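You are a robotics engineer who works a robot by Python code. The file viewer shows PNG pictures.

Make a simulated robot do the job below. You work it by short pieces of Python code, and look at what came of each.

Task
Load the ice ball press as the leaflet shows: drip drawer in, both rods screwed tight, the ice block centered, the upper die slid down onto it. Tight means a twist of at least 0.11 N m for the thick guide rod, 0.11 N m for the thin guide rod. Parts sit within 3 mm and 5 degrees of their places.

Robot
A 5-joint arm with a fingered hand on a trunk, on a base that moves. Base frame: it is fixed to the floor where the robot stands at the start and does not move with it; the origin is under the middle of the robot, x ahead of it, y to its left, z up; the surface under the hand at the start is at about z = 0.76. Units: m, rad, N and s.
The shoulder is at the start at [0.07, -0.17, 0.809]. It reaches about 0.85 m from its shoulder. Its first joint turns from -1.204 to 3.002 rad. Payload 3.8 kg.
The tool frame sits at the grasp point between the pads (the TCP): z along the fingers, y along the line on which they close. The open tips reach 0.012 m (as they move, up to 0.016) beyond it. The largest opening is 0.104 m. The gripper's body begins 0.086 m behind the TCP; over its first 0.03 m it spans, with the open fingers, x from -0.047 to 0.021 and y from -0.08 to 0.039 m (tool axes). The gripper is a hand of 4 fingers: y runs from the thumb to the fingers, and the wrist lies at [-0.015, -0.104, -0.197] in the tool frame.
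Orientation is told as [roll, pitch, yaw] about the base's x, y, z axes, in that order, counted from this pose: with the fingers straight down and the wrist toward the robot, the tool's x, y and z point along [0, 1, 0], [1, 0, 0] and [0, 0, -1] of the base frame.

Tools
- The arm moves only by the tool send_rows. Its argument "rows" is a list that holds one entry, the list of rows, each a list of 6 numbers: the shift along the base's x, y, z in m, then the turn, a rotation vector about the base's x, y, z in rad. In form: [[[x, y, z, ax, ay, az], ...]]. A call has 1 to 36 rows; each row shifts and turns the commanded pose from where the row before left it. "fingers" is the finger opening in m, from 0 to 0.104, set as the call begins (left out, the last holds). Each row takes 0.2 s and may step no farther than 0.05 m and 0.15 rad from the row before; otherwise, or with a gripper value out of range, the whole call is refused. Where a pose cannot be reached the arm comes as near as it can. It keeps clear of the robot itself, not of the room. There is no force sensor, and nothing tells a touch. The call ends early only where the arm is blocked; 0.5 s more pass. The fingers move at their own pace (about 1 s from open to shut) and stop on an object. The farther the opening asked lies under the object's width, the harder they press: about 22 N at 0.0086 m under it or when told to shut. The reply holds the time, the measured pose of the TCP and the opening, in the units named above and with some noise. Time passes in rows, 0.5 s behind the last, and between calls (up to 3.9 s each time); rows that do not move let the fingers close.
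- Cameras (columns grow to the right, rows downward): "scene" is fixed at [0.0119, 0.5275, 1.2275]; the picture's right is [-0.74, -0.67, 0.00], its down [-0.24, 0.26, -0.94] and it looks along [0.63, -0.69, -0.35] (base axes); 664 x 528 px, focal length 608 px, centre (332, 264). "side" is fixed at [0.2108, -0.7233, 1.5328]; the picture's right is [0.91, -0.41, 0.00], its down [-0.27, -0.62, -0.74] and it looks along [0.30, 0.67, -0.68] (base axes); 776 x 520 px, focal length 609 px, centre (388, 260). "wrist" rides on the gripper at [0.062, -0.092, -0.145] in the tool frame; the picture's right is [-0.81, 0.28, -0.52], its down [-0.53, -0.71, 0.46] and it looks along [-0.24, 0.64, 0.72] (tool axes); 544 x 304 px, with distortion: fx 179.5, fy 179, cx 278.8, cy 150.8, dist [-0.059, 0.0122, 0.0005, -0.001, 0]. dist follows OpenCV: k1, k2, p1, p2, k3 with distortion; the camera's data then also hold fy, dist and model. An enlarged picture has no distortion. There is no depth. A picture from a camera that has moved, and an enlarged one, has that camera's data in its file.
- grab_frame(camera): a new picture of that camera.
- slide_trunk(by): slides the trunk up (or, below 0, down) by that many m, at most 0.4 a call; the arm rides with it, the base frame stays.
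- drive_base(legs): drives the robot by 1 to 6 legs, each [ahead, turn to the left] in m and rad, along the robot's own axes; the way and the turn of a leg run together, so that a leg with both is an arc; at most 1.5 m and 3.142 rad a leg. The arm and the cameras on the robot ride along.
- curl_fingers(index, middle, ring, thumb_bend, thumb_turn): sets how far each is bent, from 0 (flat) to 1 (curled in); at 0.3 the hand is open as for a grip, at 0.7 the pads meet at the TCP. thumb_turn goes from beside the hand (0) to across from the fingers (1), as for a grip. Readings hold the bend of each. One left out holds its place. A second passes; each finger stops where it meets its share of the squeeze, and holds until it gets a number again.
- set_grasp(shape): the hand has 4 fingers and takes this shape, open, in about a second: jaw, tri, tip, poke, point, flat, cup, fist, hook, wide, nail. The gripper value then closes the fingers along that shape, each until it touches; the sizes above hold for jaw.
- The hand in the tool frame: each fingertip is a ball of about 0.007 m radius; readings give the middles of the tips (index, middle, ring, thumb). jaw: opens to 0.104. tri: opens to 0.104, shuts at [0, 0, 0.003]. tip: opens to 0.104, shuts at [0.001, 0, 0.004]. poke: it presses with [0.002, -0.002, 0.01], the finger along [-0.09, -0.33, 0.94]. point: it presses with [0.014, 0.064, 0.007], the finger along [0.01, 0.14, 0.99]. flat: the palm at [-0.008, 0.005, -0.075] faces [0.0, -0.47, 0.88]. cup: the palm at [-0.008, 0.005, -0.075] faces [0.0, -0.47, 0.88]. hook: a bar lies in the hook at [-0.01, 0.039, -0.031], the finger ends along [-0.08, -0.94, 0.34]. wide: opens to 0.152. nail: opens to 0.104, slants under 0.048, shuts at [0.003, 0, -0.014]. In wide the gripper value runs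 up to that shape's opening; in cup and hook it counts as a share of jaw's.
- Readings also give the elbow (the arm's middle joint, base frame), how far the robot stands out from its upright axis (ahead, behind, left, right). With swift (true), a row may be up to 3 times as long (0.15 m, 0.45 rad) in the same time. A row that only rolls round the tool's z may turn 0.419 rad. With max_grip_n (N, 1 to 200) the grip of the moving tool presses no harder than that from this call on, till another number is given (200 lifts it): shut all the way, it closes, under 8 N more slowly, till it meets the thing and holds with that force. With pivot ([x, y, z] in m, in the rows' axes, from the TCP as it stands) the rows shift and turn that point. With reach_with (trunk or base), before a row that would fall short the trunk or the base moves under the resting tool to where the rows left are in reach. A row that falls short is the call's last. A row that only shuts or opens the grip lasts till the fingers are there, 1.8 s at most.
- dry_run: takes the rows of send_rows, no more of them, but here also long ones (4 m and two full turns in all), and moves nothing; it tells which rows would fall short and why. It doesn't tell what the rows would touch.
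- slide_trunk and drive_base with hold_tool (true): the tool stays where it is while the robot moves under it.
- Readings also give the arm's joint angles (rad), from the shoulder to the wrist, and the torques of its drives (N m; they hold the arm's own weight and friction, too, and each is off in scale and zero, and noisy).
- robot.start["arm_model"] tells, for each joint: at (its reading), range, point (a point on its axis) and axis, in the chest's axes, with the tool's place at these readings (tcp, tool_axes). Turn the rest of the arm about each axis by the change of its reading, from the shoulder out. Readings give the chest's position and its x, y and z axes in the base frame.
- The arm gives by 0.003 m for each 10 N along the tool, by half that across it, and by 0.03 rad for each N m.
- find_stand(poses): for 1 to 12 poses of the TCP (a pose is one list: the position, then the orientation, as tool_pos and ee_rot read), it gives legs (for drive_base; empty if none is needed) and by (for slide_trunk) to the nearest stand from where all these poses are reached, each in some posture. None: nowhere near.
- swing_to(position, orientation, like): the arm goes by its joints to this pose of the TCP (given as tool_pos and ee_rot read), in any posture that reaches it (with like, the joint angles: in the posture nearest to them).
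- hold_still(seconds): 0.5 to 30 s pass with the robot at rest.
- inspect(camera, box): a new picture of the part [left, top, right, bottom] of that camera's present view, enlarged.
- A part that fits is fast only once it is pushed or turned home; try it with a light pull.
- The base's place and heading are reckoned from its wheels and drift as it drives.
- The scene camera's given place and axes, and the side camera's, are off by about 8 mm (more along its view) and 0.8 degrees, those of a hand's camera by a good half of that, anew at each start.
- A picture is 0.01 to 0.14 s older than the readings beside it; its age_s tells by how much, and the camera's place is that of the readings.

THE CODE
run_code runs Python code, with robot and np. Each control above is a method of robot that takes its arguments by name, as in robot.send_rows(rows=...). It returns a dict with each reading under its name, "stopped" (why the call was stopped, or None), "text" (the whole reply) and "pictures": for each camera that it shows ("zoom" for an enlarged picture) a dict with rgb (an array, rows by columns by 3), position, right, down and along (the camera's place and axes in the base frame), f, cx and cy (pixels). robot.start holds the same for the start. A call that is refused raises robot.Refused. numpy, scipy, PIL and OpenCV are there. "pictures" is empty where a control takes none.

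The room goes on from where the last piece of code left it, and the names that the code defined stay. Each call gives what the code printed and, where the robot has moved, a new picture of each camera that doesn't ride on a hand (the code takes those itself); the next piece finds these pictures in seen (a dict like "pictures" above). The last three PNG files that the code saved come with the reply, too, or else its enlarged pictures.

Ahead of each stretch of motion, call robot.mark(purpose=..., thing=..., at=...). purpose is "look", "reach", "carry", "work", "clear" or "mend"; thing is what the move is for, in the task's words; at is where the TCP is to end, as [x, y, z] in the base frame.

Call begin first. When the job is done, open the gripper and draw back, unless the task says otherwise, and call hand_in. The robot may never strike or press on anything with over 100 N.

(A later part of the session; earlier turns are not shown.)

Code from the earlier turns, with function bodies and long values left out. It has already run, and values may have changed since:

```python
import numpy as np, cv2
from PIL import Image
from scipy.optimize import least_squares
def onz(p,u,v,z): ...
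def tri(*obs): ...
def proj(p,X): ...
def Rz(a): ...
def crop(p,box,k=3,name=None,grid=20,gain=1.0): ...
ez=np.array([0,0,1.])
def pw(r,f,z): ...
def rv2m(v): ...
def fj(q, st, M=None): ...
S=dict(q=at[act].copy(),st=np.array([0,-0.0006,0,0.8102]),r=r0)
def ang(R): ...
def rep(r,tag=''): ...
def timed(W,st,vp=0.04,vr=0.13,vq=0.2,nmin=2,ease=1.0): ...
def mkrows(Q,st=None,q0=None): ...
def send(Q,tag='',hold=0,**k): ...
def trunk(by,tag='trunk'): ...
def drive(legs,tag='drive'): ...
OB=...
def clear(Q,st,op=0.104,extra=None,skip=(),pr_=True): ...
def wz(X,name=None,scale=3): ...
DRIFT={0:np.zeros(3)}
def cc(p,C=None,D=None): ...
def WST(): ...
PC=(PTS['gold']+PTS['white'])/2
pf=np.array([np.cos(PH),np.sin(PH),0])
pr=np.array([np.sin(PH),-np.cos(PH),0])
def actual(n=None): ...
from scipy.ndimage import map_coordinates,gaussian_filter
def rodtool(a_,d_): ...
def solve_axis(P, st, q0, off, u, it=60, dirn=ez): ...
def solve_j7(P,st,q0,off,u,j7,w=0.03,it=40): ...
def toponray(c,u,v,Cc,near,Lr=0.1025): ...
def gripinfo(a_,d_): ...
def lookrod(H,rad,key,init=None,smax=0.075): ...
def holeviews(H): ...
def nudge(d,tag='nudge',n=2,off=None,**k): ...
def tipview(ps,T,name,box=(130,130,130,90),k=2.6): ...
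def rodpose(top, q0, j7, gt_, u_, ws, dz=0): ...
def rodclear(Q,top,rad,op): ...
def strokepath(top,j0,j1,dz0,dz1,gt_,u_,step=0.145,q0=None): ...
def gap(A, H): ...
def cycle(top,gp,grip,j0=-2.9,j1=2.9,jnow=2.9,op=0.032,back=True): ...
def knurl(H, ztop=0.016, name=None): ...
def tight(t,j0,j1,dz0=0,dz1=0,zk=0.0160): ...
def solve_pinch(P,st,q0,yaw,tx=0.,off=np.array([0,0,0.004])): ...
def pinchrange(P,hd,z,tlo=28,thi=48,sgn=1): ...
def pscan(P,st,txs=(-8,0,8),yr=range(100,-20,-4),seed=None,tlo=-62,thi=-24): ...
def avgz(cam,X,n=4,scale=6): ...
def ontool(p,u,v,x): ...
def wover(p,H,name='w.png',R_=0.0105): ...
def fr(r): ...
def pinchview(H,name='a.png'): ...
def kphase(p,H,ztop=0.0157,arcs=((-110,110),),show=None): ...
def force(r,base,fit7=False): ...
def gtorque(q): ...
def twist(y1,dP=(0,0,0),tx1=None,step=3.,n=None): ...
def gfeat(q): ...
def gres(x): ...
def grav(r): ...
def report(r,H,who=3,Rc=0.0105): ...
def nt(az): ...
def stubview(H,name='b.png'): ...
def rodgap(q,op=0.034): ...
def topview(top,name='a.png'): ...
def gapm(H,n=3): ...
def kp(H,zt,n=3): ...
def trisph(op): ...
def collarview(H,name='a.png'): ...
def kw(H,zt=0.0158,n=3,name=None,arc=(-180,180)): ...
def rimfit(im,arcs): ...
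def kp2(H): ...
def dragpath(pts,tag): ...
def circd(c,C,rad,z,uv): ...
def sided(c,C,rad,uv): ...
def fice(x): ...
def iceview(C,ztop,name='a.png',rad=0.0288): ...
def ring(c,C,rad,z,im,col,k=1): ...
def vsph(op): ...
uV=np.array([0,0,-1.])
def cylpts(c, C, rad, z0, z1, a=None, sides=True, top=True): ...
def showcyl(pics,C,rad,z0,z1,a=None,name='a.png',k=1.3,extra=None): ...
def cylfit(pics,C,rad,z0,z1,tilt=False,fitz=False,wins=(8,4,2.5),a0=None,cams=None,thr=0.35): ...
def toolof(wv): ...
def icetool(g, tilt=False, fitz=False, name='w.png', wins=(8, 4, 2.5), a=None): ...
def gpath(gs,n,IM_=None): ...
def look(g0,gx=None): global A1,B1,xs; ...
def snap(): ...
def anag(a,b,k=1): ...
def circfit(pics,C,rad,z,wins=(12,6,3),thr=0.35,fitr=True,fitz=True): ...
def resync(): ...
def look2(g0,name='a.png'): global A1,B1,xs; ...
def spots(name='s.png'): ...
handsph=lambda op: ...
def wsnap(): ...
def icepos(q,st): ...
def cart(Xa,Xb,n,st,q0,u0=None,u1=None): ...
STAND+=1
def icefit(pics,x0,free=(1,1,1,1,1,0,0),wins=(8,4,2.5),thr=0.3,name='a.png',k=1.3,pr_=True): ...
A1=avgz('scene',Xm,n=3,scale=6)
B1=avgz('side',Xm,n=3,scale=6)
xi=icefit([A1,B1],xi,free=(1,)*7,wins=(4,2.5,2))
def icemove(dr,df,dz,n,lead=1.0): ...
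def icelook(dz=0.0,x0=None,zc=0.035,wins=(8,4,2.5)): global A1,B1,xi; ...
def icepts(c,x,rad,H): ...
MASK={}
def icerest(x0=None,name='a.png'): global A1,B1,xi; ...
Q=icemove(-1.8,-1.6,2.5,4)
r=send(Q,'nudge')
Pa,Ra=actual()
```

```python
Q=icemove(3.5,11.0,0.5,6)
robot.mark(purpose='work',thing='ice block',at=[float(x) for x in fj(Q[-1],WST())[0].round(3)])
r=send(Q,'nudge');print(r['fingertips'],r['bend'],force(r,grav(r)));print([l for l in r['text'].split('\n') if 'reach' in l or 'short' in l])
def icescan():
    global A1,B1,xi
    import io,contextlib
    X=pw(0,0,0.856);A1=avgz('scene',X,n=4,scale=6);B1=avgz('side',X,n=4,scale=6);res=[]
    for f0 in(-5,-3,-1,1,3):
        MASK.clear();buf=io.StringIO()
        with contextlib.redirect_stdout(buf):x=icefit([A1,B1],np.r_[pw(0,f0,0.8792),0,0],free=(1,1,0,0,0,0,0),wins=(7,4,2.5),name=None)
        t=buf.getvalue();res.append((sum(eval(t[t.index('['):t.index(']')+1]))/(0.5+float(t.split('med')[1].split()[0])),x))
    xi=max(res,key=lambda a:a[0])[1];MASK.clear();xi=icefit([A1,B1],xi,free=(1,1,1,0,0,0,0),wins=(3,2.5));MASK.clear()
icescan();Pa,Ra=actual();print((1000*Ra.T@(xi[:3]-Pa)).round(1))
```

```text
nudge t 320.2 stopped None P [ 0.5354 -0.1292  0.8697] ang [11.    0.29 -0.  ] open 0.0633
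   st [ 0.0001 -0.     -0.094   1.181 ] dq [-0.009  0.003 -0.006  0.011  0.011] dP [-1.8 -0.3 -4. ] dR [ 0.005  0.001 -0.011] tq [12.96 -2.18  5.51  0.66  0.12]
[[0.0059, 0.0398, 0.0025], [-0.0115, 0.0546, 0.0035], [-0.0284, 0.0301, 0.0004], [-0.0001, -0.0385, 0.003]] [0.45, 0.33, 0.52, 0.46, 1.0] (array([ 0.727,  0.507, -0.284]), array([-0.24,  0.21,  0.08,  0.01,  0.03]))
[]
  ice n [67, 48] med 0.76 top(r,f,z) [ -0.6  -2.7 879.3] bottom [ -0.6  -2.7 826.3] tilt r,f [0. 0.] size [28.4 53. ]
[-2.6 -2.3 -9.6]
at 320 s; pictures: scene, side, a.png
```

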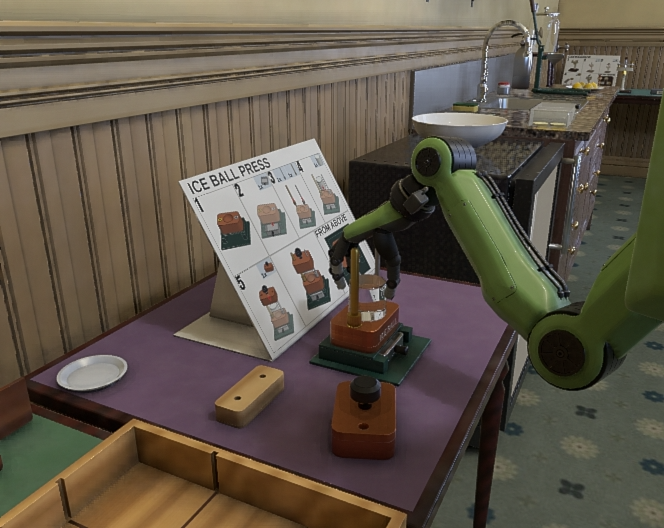

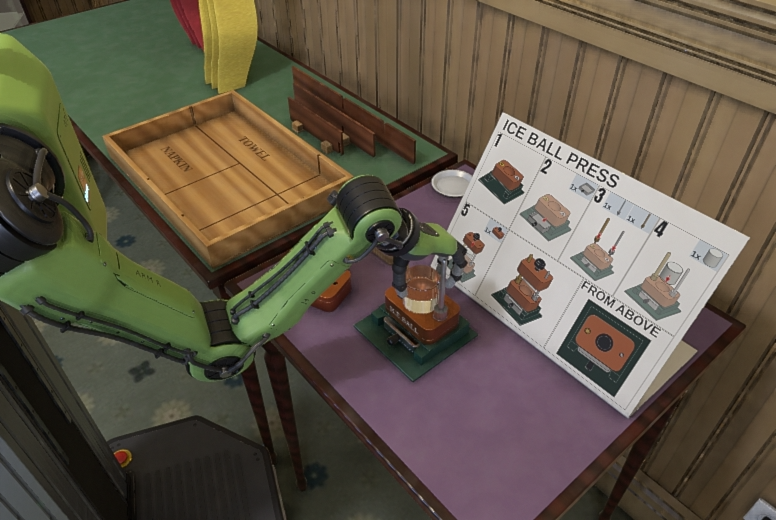

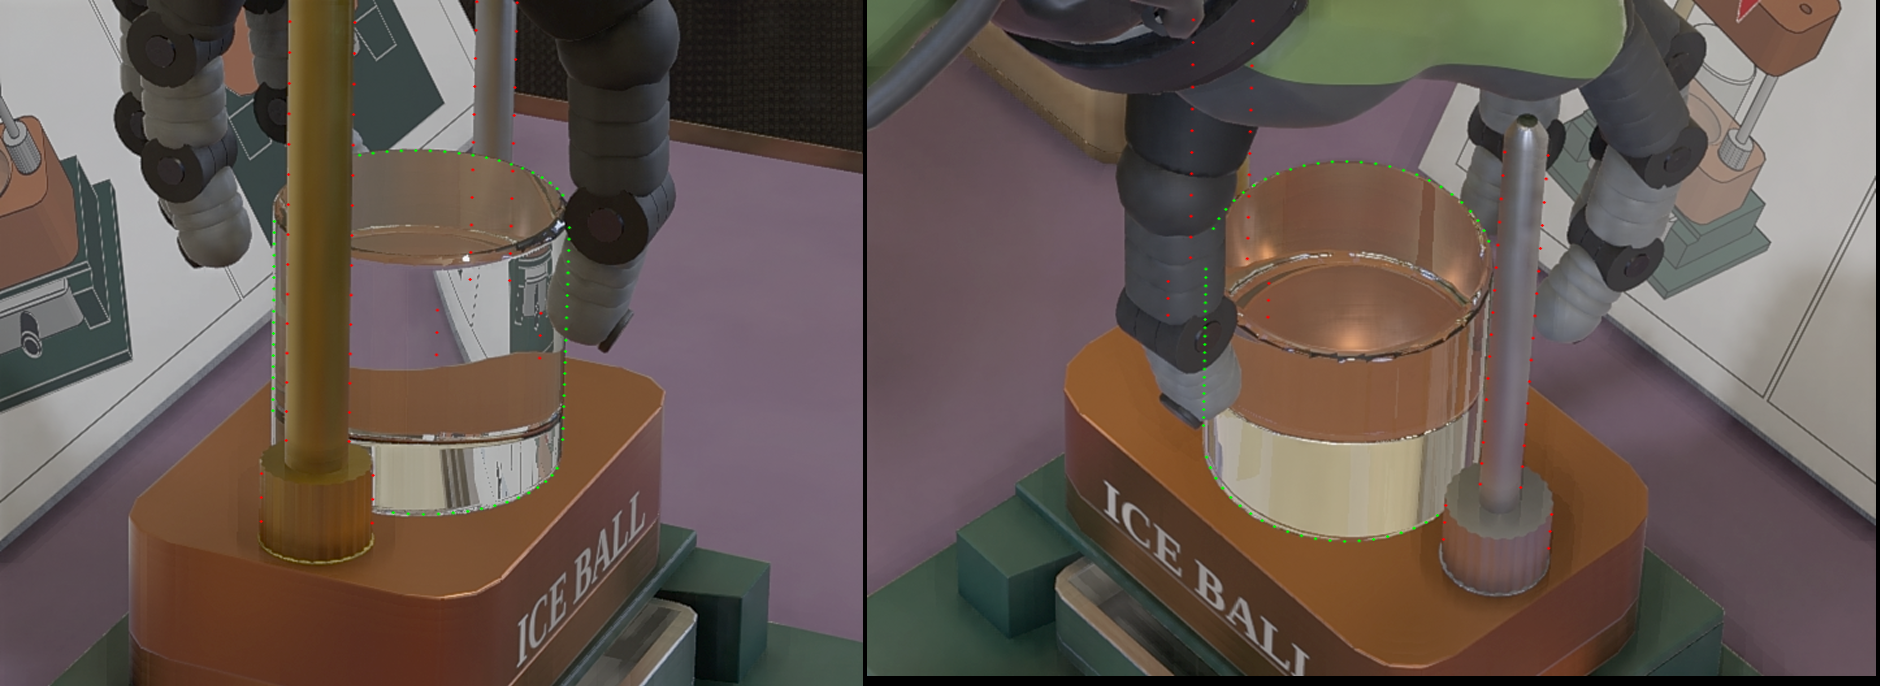

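```python
q0=S['q'].copy();Qa=icemove(0,2.5,0,3);S['q']=Qa[-1];Qb=icemove(-1.0,-5.0,1.0,3);S['q']=q0
Q=np.vstack([Qa,[Qa[-1]]*2,Qb])
robot.mark(purpose='work',thing='ice block',at=[float(x) for x in fj(Q[-1],WST())[0].round(3)])
r=send(Q,'nudge');print(r['fingertips'],r['bend'],force(r,grav(r)));print([l for l in r['text'].split('\n') if 'reach' in l or 'short' in l])
icescan();Pa,Ra=actual();print((1000*Ra.T@(xi[:3]-Pa)).round(1))
```

```text
nudge t 322.2 stopped None P [ 0.5331 -0.1279  0.8702] ang [10.94  0.4   0.06] open 0.0633
   st [ 0.0002 -0.0001 -0.094   1.181 ] dq [-0.008  0.002 -0.004  0.011  0.014] dP [-1.5  0.8 -4.5] dR [ 0.007  0.002 -0.014] tq [12.42 -1.72  5.6   0.52  0.06]
[[0.0059, 0.0398, 0.0025], [-0.0115, 0.0546, 0.0035], [-0.0284, 0.0301, 0.0004], [-0.0001, -0.0385, 0.003]] [0.45, 0.33, 0.52, 0.46, 1.0] (array([-0.186, -0.684, -0.251]), array([-0.02,  0.31,  0.  , -0.01,  0.04]))
[]
  ice n [69, 55] med 0.54 top(r,f,z) [ -0.1   0.4 879.4] bottom [ -0.1   0.4 826.4] tilt r,f [0. 0.] size [28.4 53. ]
[-4.4  2.8 -9.2]
at 322 s; pictures: scene, side, a.png
```

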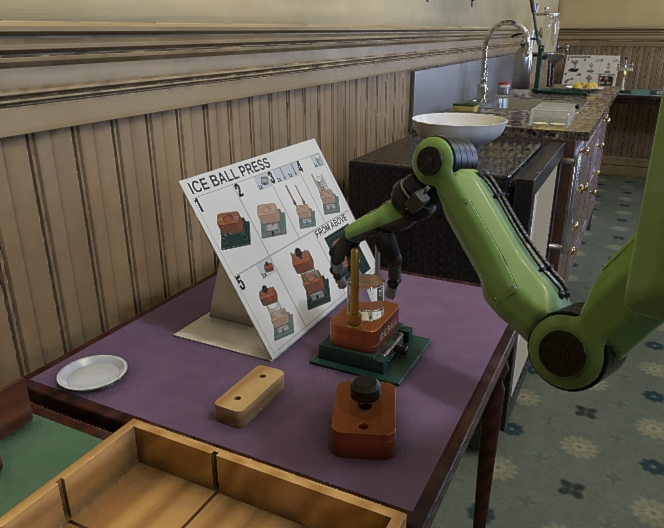

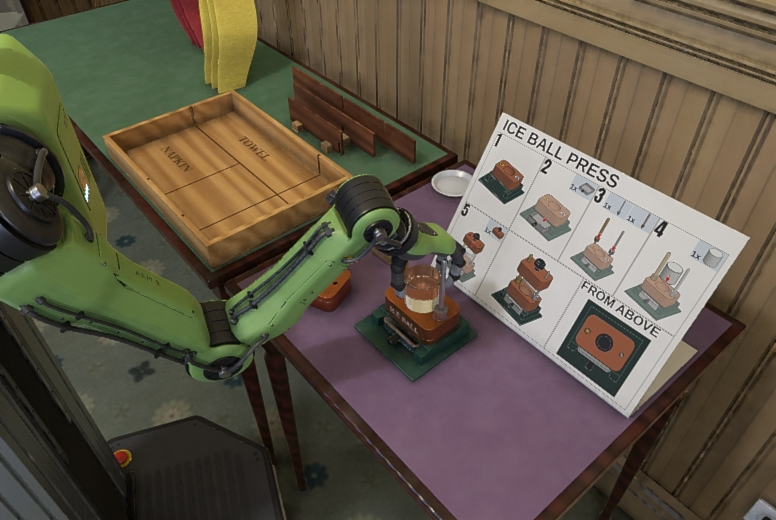

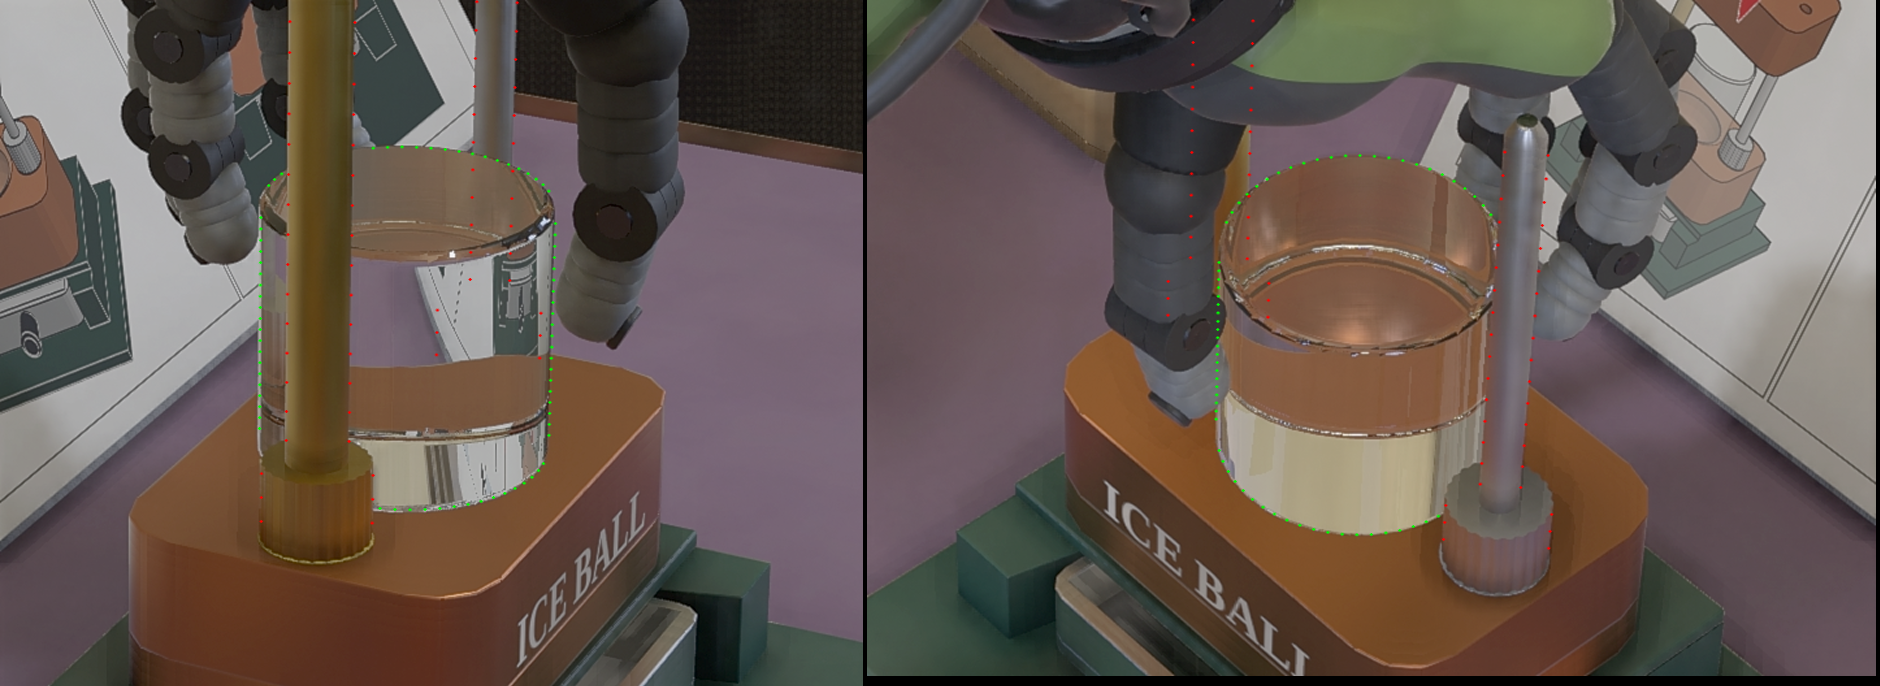

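```python
P0=actual()[0];robot.mark(purpose='clear',thing='ice block',at=[float(x) for x in (P0+[0,0,0.135]).round(3)])
r=trunk(0.135);resync()
icescan()
Xd=np.array([0.4088,0.025,0.80]);DA=avgz('scene',Xd,n=4,scale=5);DB=avgz('side',Xd,n=4,scale=6)
Image.fromarray(np.hstack([crop(DA,(0,0,664,520),1.4,grid=40,gain=1.4),crop(DB,(0,0,776,520),1.4,grid=40,gain=1.4)])).save('d.png')
```

```text
trunk t 324.4 stopped None P [ 0.5338 -0.1291  1.0051] ang [10.94  0.4   0.06] open 0.0633
   st [-0.0001 -0.     -0.094   1.3145] dq [-0.005  0.002  0.     0.004  0.014] dP [-0.5 -0.5 -3.1] dR [ 0.007  0.002 -0.014] tq [13.44 -2.08  5.99  0.48  0.15]
resync [ 0. -0. -0.] [ 0. -0.  0.]
  ice n [69, 64] med 0.47 top(r,f,z) [ -0.1   0.4 879.4] bottom [ -0.1   0.4 826.4] tilt r,f [0. 0.] size [28.4 53. ]
at 324 s; pictures: scene, side, a.png
```

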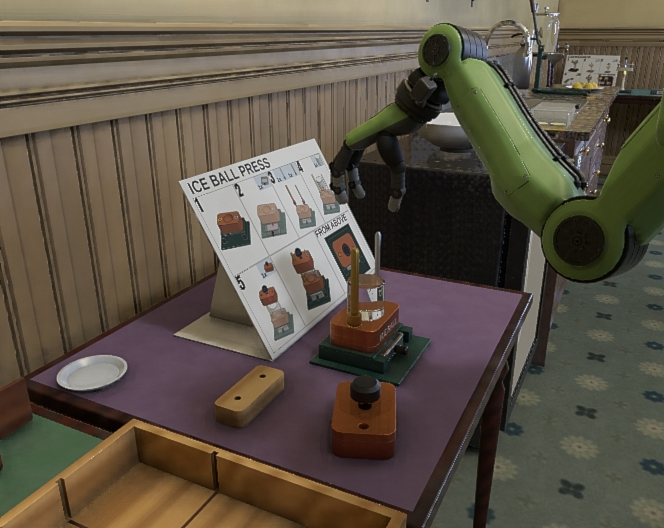

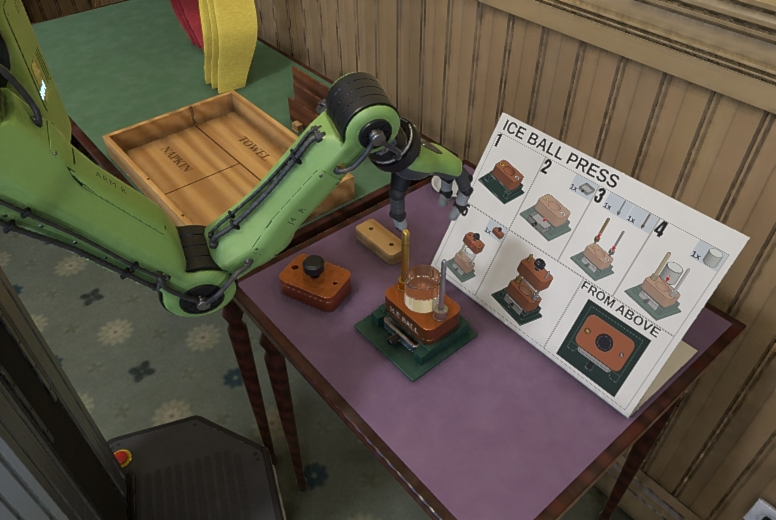

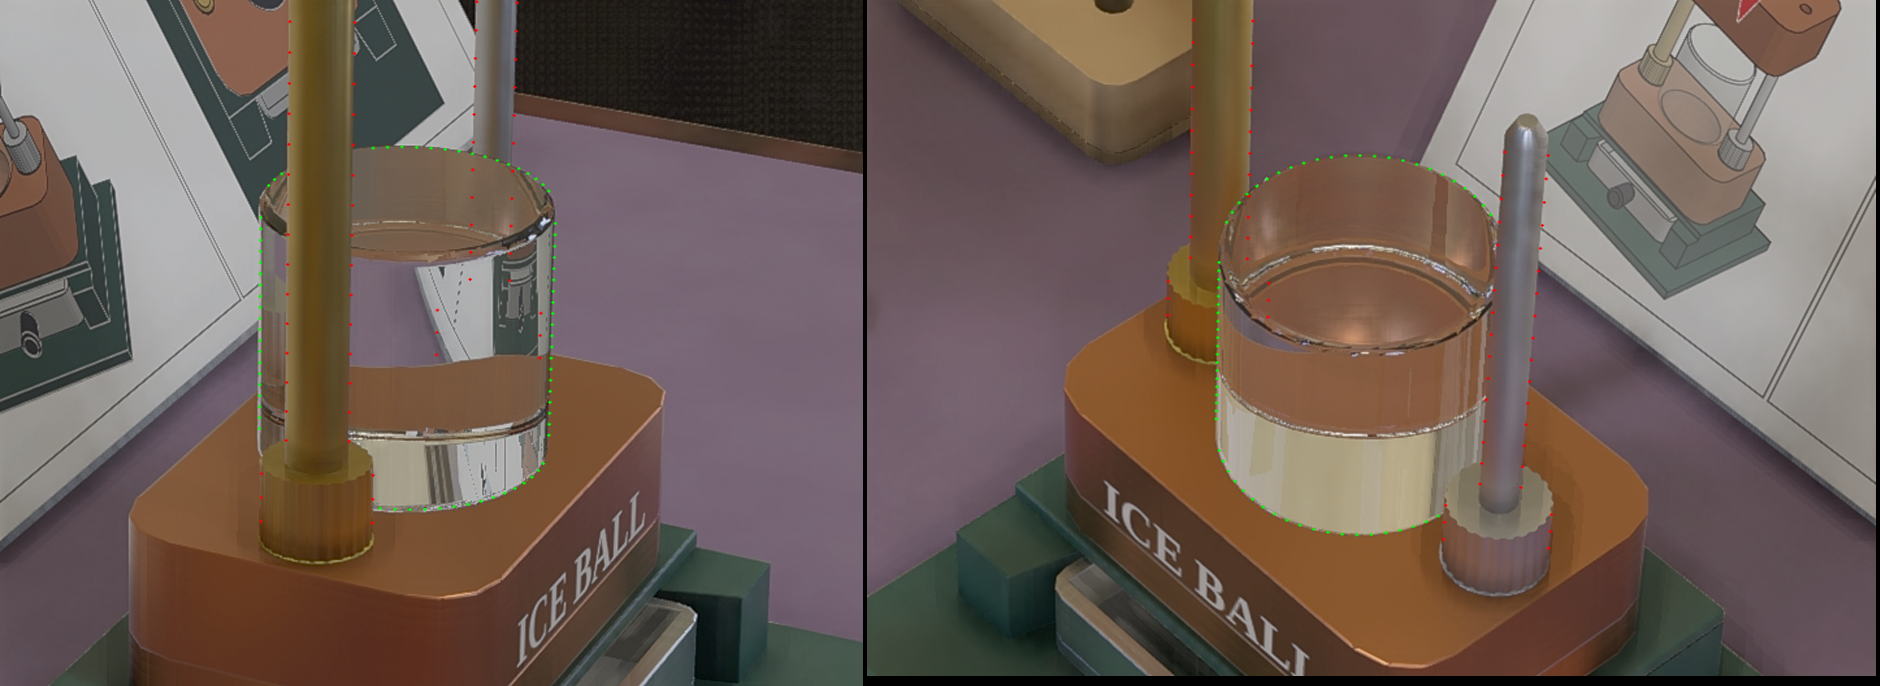

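```python
Image.fromarray(crop(DA,(100,0,600,520),2,grid=40,gain=1.5)).save('d1.png');Image.fromarray(crop(DB,(130,40,660,500),2,grid=40,gain=1.4)).save('d2.png')
```

```text
at 324 s; pictures: d1.png, d2.png
```

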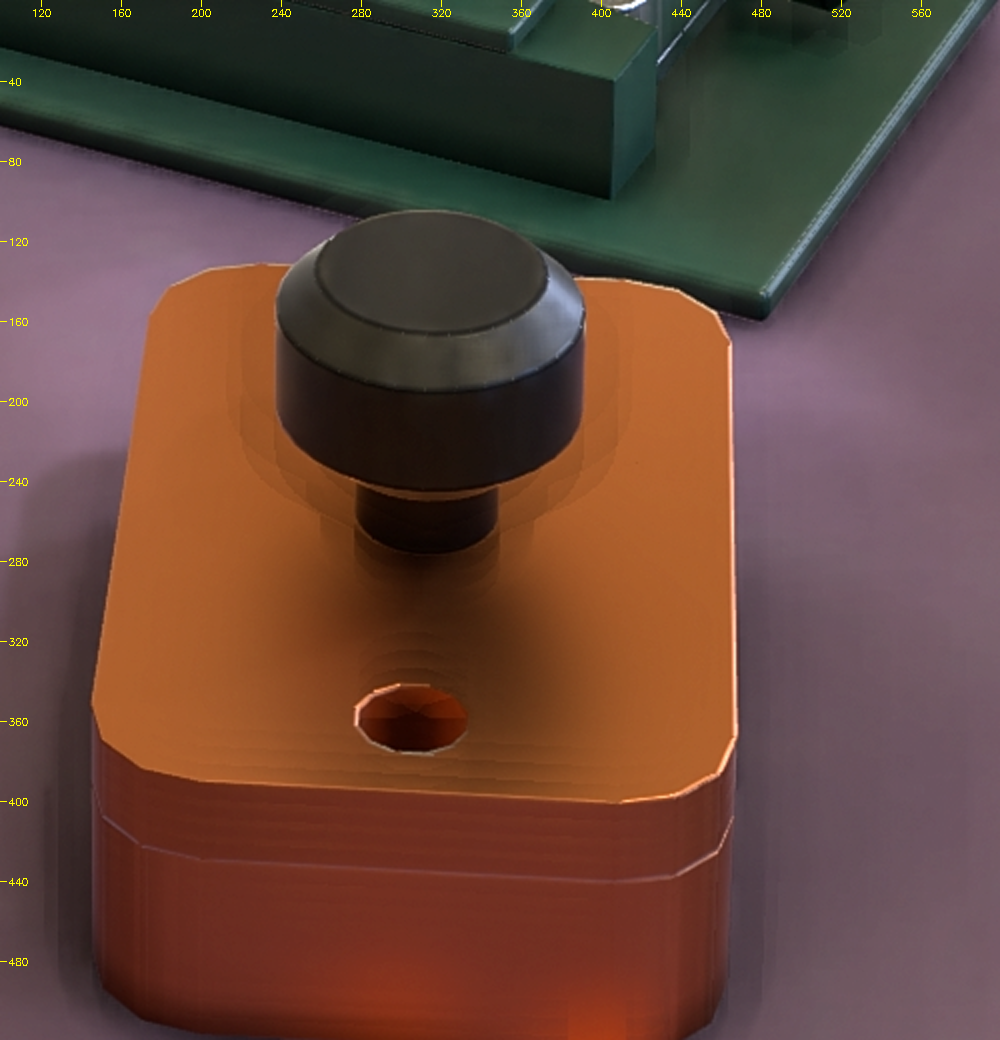

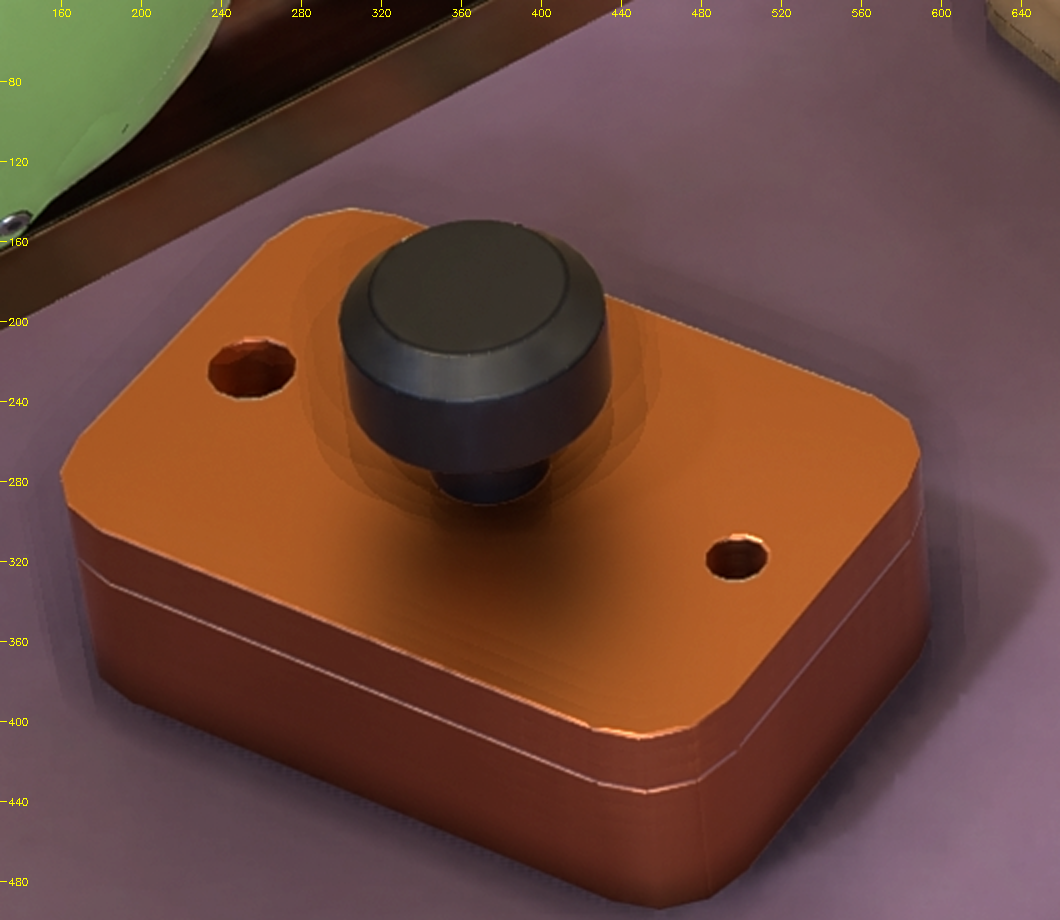

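```python
ca,cb=cc(DA),cc(DB)
H1,e=tri((ca,305.0,359.0),(cb,255.5,223.5));print('thick hole',H1,e)
H2=onz(cb,498,318,H1[2]);K1,e=tri((ca,315.0,135.5),(cb,364.5,182.5));print('thin',H2,'knob top',K1,e,'spacing',np.linalg.norm(H1-H2),np.degrees(np.arctan2(*(H1-H2)[1::-1])))
# dims: half length, half width, corner radius, height, seam, hole offset, r thick, r thin, knob top z, knob top r, knob r, knob z0, knob z1
DIM=np.array([0.056,0.0375,0.012,0.036,0.0075,0.042,0.0065,0.0046,K1[2]-H1[2],0.014,0.01875,0.016,0.029])
def diepts(c,T,R,D,parts=('top','seam','bot','vert','holes','knob')):
    a,b,rho,Hh,seam,ho,r1,r2,kz,kr0,kr,k0,k1=D;V=[]
    for sx,sy,t0 in((1,1,0),(-1,1,90),(-1,-1,180),(1,-1,270)):
        for t in np.radians(t0+np.array([0,30,60,90])):V.append([sx*(a-rho)+rho*np.cos(t),sy*(b-rho)+rho*np.sin(t),0])
    V=np.array(V);cl=R.T@(c['position']-T);P=[];Tn=[];ok=[];face=[]
    for i in range(16):
        p0,p1=V[i],V[(i+1)%16];d=p1-p0;n=np.array([d[1],-d[0],0]);vis=n@(cl-p0)>0.15*np.linalg.norm(n)*np.linalg.norm(cl);face.append(n@(cl-p0)>0)
        m=(2,2,2,16,2,2,2,10)[i%8]
        for s in (np.arange(m)+0.5)/m:
            for z,o in((0,'top' in parts),(-seam,vis and 'seam' in parts),(-Hh,vis and 'bot' in parts)):P.append(p0+d*s+[0,0,z]);Tn.append(d/np.linalg.norm(d));ok.append(o)
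    for i in range(16):
        for z in np.linspace(0.004,Hh-0.004,7):P.append(V[i]-[0,0,z]);Tn.append(ez);ok.append(face[i]!=face[i-1] and 'vert' in parts)
    for cx,rr,z,n_,o in((ho,r1,0,16,'holes' in parts),(-ho,r2,0,12,'holes' in parts),(0,kr0,kz,24,'knob' in parts)):
        for t in np.linspace(0,2*np.pi,n_,endpoint=False):P.append([cx+rr*np.cos(t),rr*np.sin(t),z]);Tn.append([-np.sin(t),np.cos(t),0]);ok.append(o)
    az=np.arctan2(cl[1],cl[0])
    for z,m_ in((k0,50),(k1,70)):
        for t in az+np.radians(np.linspace(-m_,m_,12)):P.append([kr*np.cos(t),kr*np.sin(t),z]);Tn.append([-np.sin(t),np.cos(t),0]);ok.append('knob' in parts)
    for sg in(-1,1):
        for z in np.linspace(k0+0.002,k1-0.002,5):t=az+sg*np.radians(88.7);P.append([kr*np.cos(t),kr*np.sin(t),z]);Tn.append(ez);ok.append('knob' in parts)
    P=T+np.array(P)@R.T;Tn=np.array(Tn)@R.T;uv=proj(c,P);d=proj(c,P+1e-3*Tn)-uv;d/=np.linalg.norm(d,axis=1)[:,None]
    return uv,np.c_[-d[:,1],d[:,0]],np.array(ok)
def diefit(pics,T,R,D=None,free=(1,1,1,1,1,1),fitdim=False,wins=(8,4,2.5),thr=0.3,parts=('top','seam','bot','vert','holes','knob'),name='a.png',k=1.3,occ=None):
    D=DIM.copy() if D is None else D.copy();cs=[cc(p) for p in pics];ims=[gaussian_filter(np.sqrt(p['rgb'].astype(float)),(0.7,0.7,0)) for p in pics]
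    x=np.r_[T,0,0,0,D];fr=np.r_[free,[fitdim]*len(D)].astype(bool);g_=lambda x,c:diepts(c,x[:3],rv2m(x[3:6])@R,x[6:],parts)
    for wn in wins:
        M=[]
        for c,im in zip(cs,ims):
            uv,nn,ok=g_(x,c);o=np.arange(-wn-1,wn+1.01,0.25);idx=[];pt=[]
            if occ is not None:ok=ok&~occ(c,uv)
            for i in np.where(ok)[0]:
                pts=uv[i]+np.outer(o,nn[i])
                if pts.min()<2 or pts[:,0].max()>im.shape[1]-3 or pts[:,1].max()>im.shape[0]-3:continue
                p2=np.stack([map_coordinates(im[...,k_],[pts[:,1],pts[:,0]],order=1) for k_ in range(3)],1)
                gr=np.linalg.norm(p2[8:]-p2[:-8],axis=1);j=gr.argmax()
                if gr[j]>thr and 0<j<len(gr)-1:idx.append(i);pt.append(pts[j+4])
            M.append((np.array(idx,int),np.array(pt).reshape(-1,2)))
        def f(y):
            xx=x.copy();xx[fr]=y;out=[]
            for c,(idx,pt) in zip(cs,M):
                uv,nn,_=g_(xx,c);out.append(((uv[idx]-pt)*nn[idx]).sum(1))
            return np.concatenate(out)
        s=least_squares(f,x[fr],loss='cauchy',f_scale=0.7,x_scale=np.r_[[1e-3]*3,[2e-2]*3,[1e-3]*len(D)][fr],max_nfev=10);x[fr]=s.x
    Rn=rv2m(x[3:6])@R;up=Rn[:,2]
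    print('  die n',[len(m[0]) for m in M],'med',np.median(np.abs(s.fun)).round(2),'top',x[:3].round(4),'axis',round(np.degrees(np.arctan2(Rn[1,0],Rn[0,0])),2),'tilt r,f',np.degrees([up@pr,up@pf]).round(2))
    if name:
        o=[]
        for q,c in zip(pics,cs):
            im=cv2.resize((255*(q['rgb']/255.)**0.7).astype(np.uint8),None,fx=k,fy=k,interpolation=cv2.INTER_CUBIC);uv,nn,ok=g_(x,c)
            for u,v in uv[ok]:cv2.circle(im,(int((u+.5)*k*16),int((v+.5)*k*16)),14,(0,255,0),-1,cv2.LINE_AA,4)
            o.append(im)
        h=max(i.shape[0] for i in o);Image.fromarray(np.hstack([cv2.copyMakeBorder(i,0,h-i.shape[0],0,4,0) for i in o])).save(name)
    return x[:3],Rn,x[6:]
Td,Rd,Dn=diefit([DA,DB],(H1+H2)/2,Rz(np.arctan2(*(H1-H2)[1::-1])),fitdim=True,wins=(8,5,3,2));print((1000*Dn).round(1))
```

```text
thick hole [0.382  0.0595 0.7955] [np.float64(0.3), np.float64(0.3)]
thin [ 0.433  -0.0074  0.7955] knob top [0.4075 0.026  0.8303] [np.float64(0.2), np.float64(0.2)] spacing 0.08413935328687676 127.31082546534876
  die n [179, 232] med 0.46 top [0.4074 0.026  0.7952] axis 127.34 tilt r,f [ 0.43 -0.23]
[56.  38.2 14.1 35.6 11.3 41.9  6.3  4.2 35.3 14.  18.7 16.1 30.4]
at 324 s; pictures: a.png
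```

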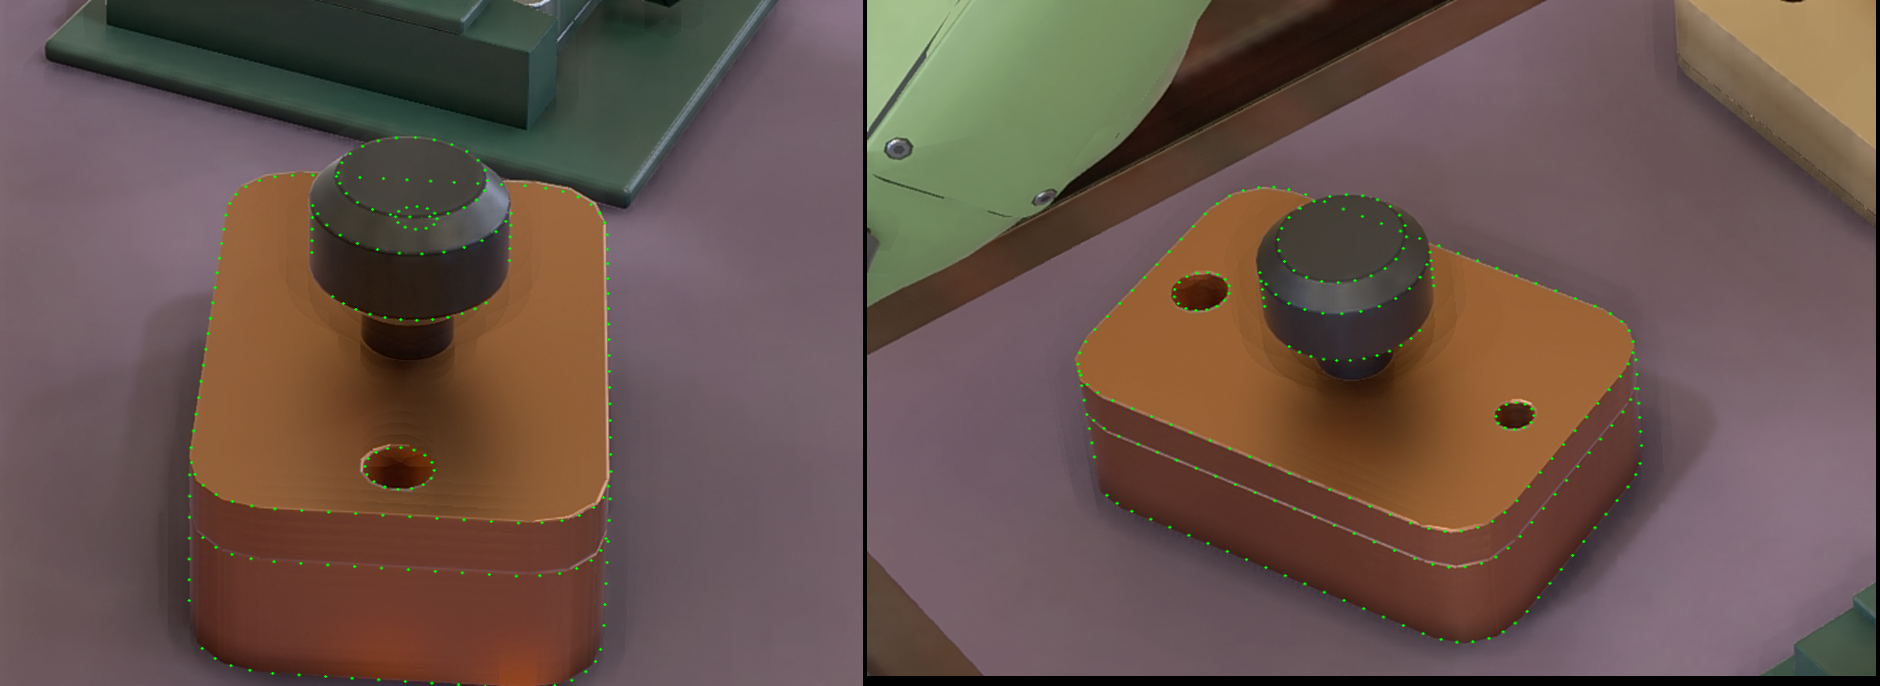

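```python
DIM=Dn.copy();DIM[6:8]=[0.0064,0.0044];TD0,RD0=Td.copy(),Rd.copy()
handsph=trisph
OB['ice']=(np.r_[PC[:2],0.853],np.eye(3),np.array([0.028,0.028,0.027]))
OB['die']=(TD0-[0,0,0.018],Rz(np.radians(127.3)).T,np.array([0.056,0.038,0.018]))
gD=np.array([0.0,0.0,0.0245])   # centre of the die's top in the tool frame
ws=WST();print(ws)
for h in(0.40,0.45,0.49,0.54,0.58):
  for cz in(1.25,1.313,1.35):
    st=np.array([ws[0],ws[1],h,cz]);q,ep,et=solve_axis(TD0,st,[-0.1,0,2.0,-1.4,0],gD,uV)
    q2,ep2,et2=solve_axis(TD0+[0,0,0.04],st,q,gD,uV)
    print('pick',h,cz,q.round(2),(1000*np.linalg.norm(ep)).round(1),ang(fj(q,st)[1])[0],'| hover',q2.round(2),(1000*np.linalg.norm(ep2)).round(1),{k:v[0] for k,v in clear([q],st,op=0.07,skip=('die',),pr_=False).items() if v[0]<0.06})
for h in(-0.04,0.0,0.04,0.075,0.11):
    st=np.array([ws[0],ws[1],h,1.313]);q,ep,et=solve_axis(np.r_[PC[:2],0.992],st,[0.3,0,2.0,-1.7,0],gD,uV);print('place',h,q.round(2),ang(fj(q,st)[1])[0])
```

```text
[ 0.0008 -0.0007 -0.0922  1.3134]
pick 0.4 1.25 [-0.25 -0.07  2.29 -1.4  -0.12] 0.0 27.3 | hover [-0.18 -0.08  2.4  -1.57 -0.13] 0.0 {'table': 0.048}
pick 0.4 1.313 [-0.3  -0.06  2.1  -1.16 -0.1 ] 0.0 26.51 | hover [-0.27 -0.07  2.22 -1.31 -0.11] 0.0 {'table': 0.048}
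pick 0.4 1.35 [-0.31 -0.06  1.98 -1.03 -0.09] 0.0 26.15 | hover [-0.3  -0.06  2.11 -1.17 -0.1 ] 0.0 {'table': 0.048}
pick 0.45 1.25 [-0.27 -0.01  2.31 -1.39 -0.01] 0.0 26.13 | hover [-0.21 -0.01  2.42 -1.56 -0.01] 0.0 {'table': 0.048}
pick 0.45 1.313 [-0.32 -0.01  2.12 -1.15 -0.01] 0.0 26.06 | hover [-0.3  -0.01  2.25 -1.3  -0.01] 0.0 {'table': 0.048}
pick 0.45 1.35 [-0.33 -0.    2.   -1.02 -0.01] 0.0 26.03 | hover [-0.32 -0.01  2.13 -1.16 -0.01] 0.0 {'table': 0.048}
pick 0.49 1.25 [-0.3   0.05  2.33 -1.39  0.08] 0.0 25.28 | hover [-0.23  0.05  2.44 -1.56  0.09] 0.0 {'table': 0.048}
pick 0.49 1.313 [-0.34  0.04  2.14 -1.15  0.07] 0.0 25.81 | hover [-0.32  0.05  2.26 -1.3   0.08] 0.0 {'table': 0.048}
pick 0.49 1.35 [-0.35  0.04  2.01 -1.02  0.06] 0.0 26.04 | hover [-0.34  0.04  2.15 -1.16  0.07] 0.0 {'table': 0.048}
pick 0.54 1.25 [-0.33  0.12  2.35 -1.38  0.19] 0.0 24.36 | hover [-0.27  0.13  2.46 -1.56  0.21] 0.0 {'table': 0.048}
pick 0.54 1.313 [-0.38  0.11  2.15 -1.14  0.16] 0.0 25.63 | hover [-0.35  0.12  2.28 -1.29  0.18] 0.0 {'table': 0.048}
pick 0.54 1.35 [-0.38  0.1   2.03 -1.01  0.15] 0.0 26.19 | hover [-0.37  0.11  2.16 -1.15  0.17] 0.0 {'table': 0.048}
pick 0.58 1.25 [-0.36  0.18  2.36 -1.38  0.29] 0.0 23.73 | hover [-0.3   0.19  2.48 -1.55  0.31] 0.0 {'table': 0.048}
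pick 0.58 1.313 [-0.4   0.16  2.17 -1.13  0.24] 0.0 25.63 | hover [-0.38  0.17  2.3  -1.28  0.27] 0.0 {'table': 0.048}
pick 0.58 1.35 [-0.4   0.14  2.04 -1.    0.22] 0.0 26.44 | hover [-0.4   0.16  2.18 -1.14  0.24] 0.0 {'table': 0.048}
place -0.04 [ 0.42 -0.11  2.02 -1.8  -0.17] 8.02
place 0.0 [ 0.4  -0.06  2.05 -1.81 -0.09] 5.47
place 0.04 [ 0.39 -0.01  2.08 -1.82 -0.01] 2.85
place 0.075 [ 0.37  0.04  2.11 -1.84  0.06] 0.5
place 0.11 [ 0.36  0.09  2.13 -1.85  0.14] -1.92
at 324 s; pictures: none, as the robot has not moved
```

```python
HP=0.475;ws=WST();stp=np.array([ws[0],ws[1],HP,ws[3]])
qh,ep,et=solve_axis(TD0+[0,0,0.035],stp,[-0.3,0,2.2,-1.3,0],gD,uV);qg,ep,et=solve_axis(TD0,stp,qh,gD,uV);print(qh.round(3),qg.round(3))
qm1=S['q']+(qh-S['q'])*np.array([0.25,0.55,0.25,0.25,0.55]);qm2,_,_=solve_axis(TD0+[0.02,0.01,0.08],stp,qh,gD,uV)
Q=timed([S['q'],qm1,qm2,qh],stp);print(len(Q));print(np.round([np.r_[fj(q,stp)[0],ang(fj(q,stp)[1])] for q in Q],3))
clear(Q,stp,op=0.07)
t=robot.dry_run(rows=[mkrows(np.vstack([Q,(qh+qg)/2,qg]))])['text'];print(t[:700])
clear([S['q']]*12,np.array([[ws[0],ws[1],h,ws[3]] for h in np.linspace(ws[2],HP,12)]),op=0.07);
```

```text
[-0.316  0.027  2.24  -1.279  0.043] [-0.336  0.025  2.13  -1.148  0.039]
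9
[[ 0.522  0.17   1.    42.24   0.14   0.24 ]
 [ 0.523  0.151  0.982 38.26   0.28   0.55 ]
 [ 0.517  0.124  0.956 33.37   0.31   0.83 ]
 [ 0.5    0.097  0.935 29.9    0.22   0.74 ]
 [ 0.475  0.07   0.924 27.26   0.08  -0.   ]
 [ 0.446  0.047  0.913 25.71   0.01  -0.46 ]
 [ 0.42   0.033  0.89  25.48   0.     0.25 ]
 [ 0.411  0.028  0.867 25.64   0.01   0.05 ]
 [ 0.407  0.026  0.855 25.74   0.    -0.   ]]
{'die': (0.048, 8, 5)}
every row is in reach
fingertips at the last pose, as now bent (base frame): [[0.397, -0.197, 0.814], [0.41, -0.215, 0.813], [0.383, -0.229, 0.816], [0.319, -0.193, 0.814]]
{'thick': (0.055, 2, 15), 'thin': (0.069, 0, 5)}
at 324 s; pictures: scene, side
```

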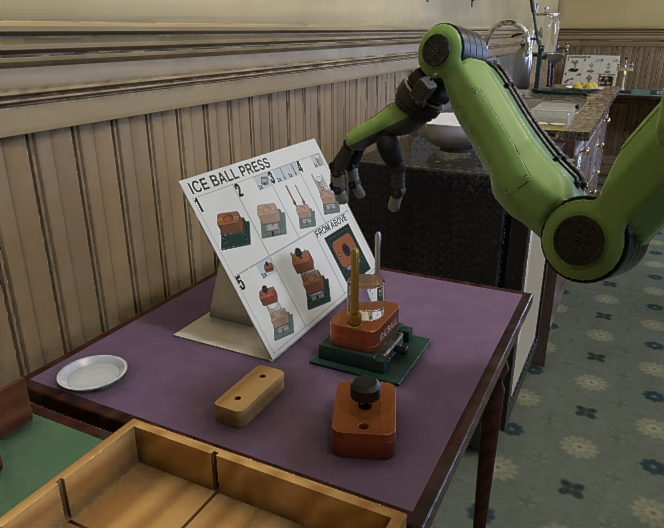

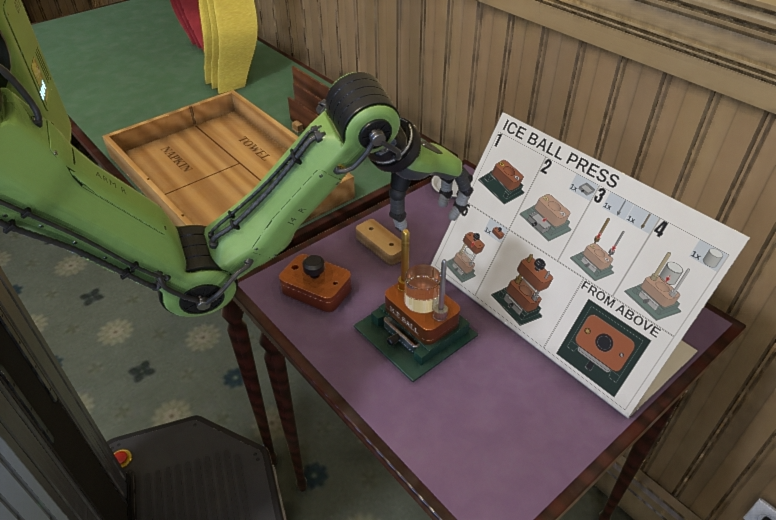

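```python
robot.mark(purpose='reach',thing='upper die',at=[0.407,0.026,0.82])
ws=WST();r=drive([[0.0,float(HP-0.012-ws[2])]]);STAND+=1;DRIFT[STAND]=DRIFT[7].copy();ws=WST();print(ws)
qh,ep,et=solve_axis(TD0+[0,0,0.038],ws,qh,gD,uV)
qm1=S['q']+(qh-S['q'])*np.array([0.25,0.55,0.25,0.25,0.55]);qm2,_,_=solve_axis(TD0+[0.02,0.01,0.08],ws,qh,gD,uV)
Q=timed([S['q'],qm1,qm2,qh],ws,vp=0.035);clear(Q,ws,op=0.07)
t=robot.dry_run(rows=[mkrows(Q)])['text'];assert t.startswith('every row'),t
r=send(Q,'over knob',fingers=0.066,max_grip_n=200);print(r['shape'],r['fingertips'],[l for l in r['text'].split('\n') if 'reach' in l or 'short' in l])
Pa,Ra=actual();T=Pa+np.array(r['fingertips'])@Ra.T;print('die top in tool',(1000*Ra.T@(TD0-Pa)).round(1))
A=avgz('scene',TD0+[0,0,0.045],n=3,scale=5);B=avgz('side',TD0+[0,0,0.045],n=3,scale=5);tipview([A,B],T,'a.png',box=(230,130,260,240),k=1.8)
p,wv=wz(TD0+[0,0,0.03],None,scale=2.5);wover(p,TD0+[0,0,0.0161],R_=0.0187)
```

```text
drive t 326.6 stopped None P [0.521  0.1751 1.0066] ang [43.26  0.34  0.17] open 0.0633
   st [-0.0003  0.0004  0.4671  1.3145] dq [-0.004  0.002 -0.005  0.009  0.011] dP [ 0.4 -0.8 -3. ] dR [ 0.002  0.006 -0.011] tq [13.26 -2.13  5.06  0.52  0.1 ]
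[-0.0014 -0.0006  0.4604  1.3134]
{'die': (0.051, 9, 5)}
over knob t 329.1 stopped None P [0.4084 0.029  0.8555] ang [25.38  0.29  0.06] open 0.0661
   st [-0.0003  0.0002  0.4669  1.3145] dq [-0.003  0.003 -0.008  0.009  0.013] dP [ 0.  -0.5 -3.3] dR [ 0.004  0.003 -0.013] tq [3.33 1.29 6.97 0.5  0.14]
tri [[0.0093, 0.0401, 0.0044], [-0.009, 0.0399, 0.0045], [-0.0246, -0.0075, -0.0553], [0.0, -0.0407, 0.0032]] []
die top in tool [ 0.4  0.3 60.3]
scene [[144.3, 192.7], [167.1, 157.3], [373.8, -62.5], [479.8, 220.4]]
side [[443.3, 166.8], [480.7, 190.2], [398.8, 144.4], [288.4, 297.9]]
at 329 s; pictures: scene, side, a.png, w.png
```

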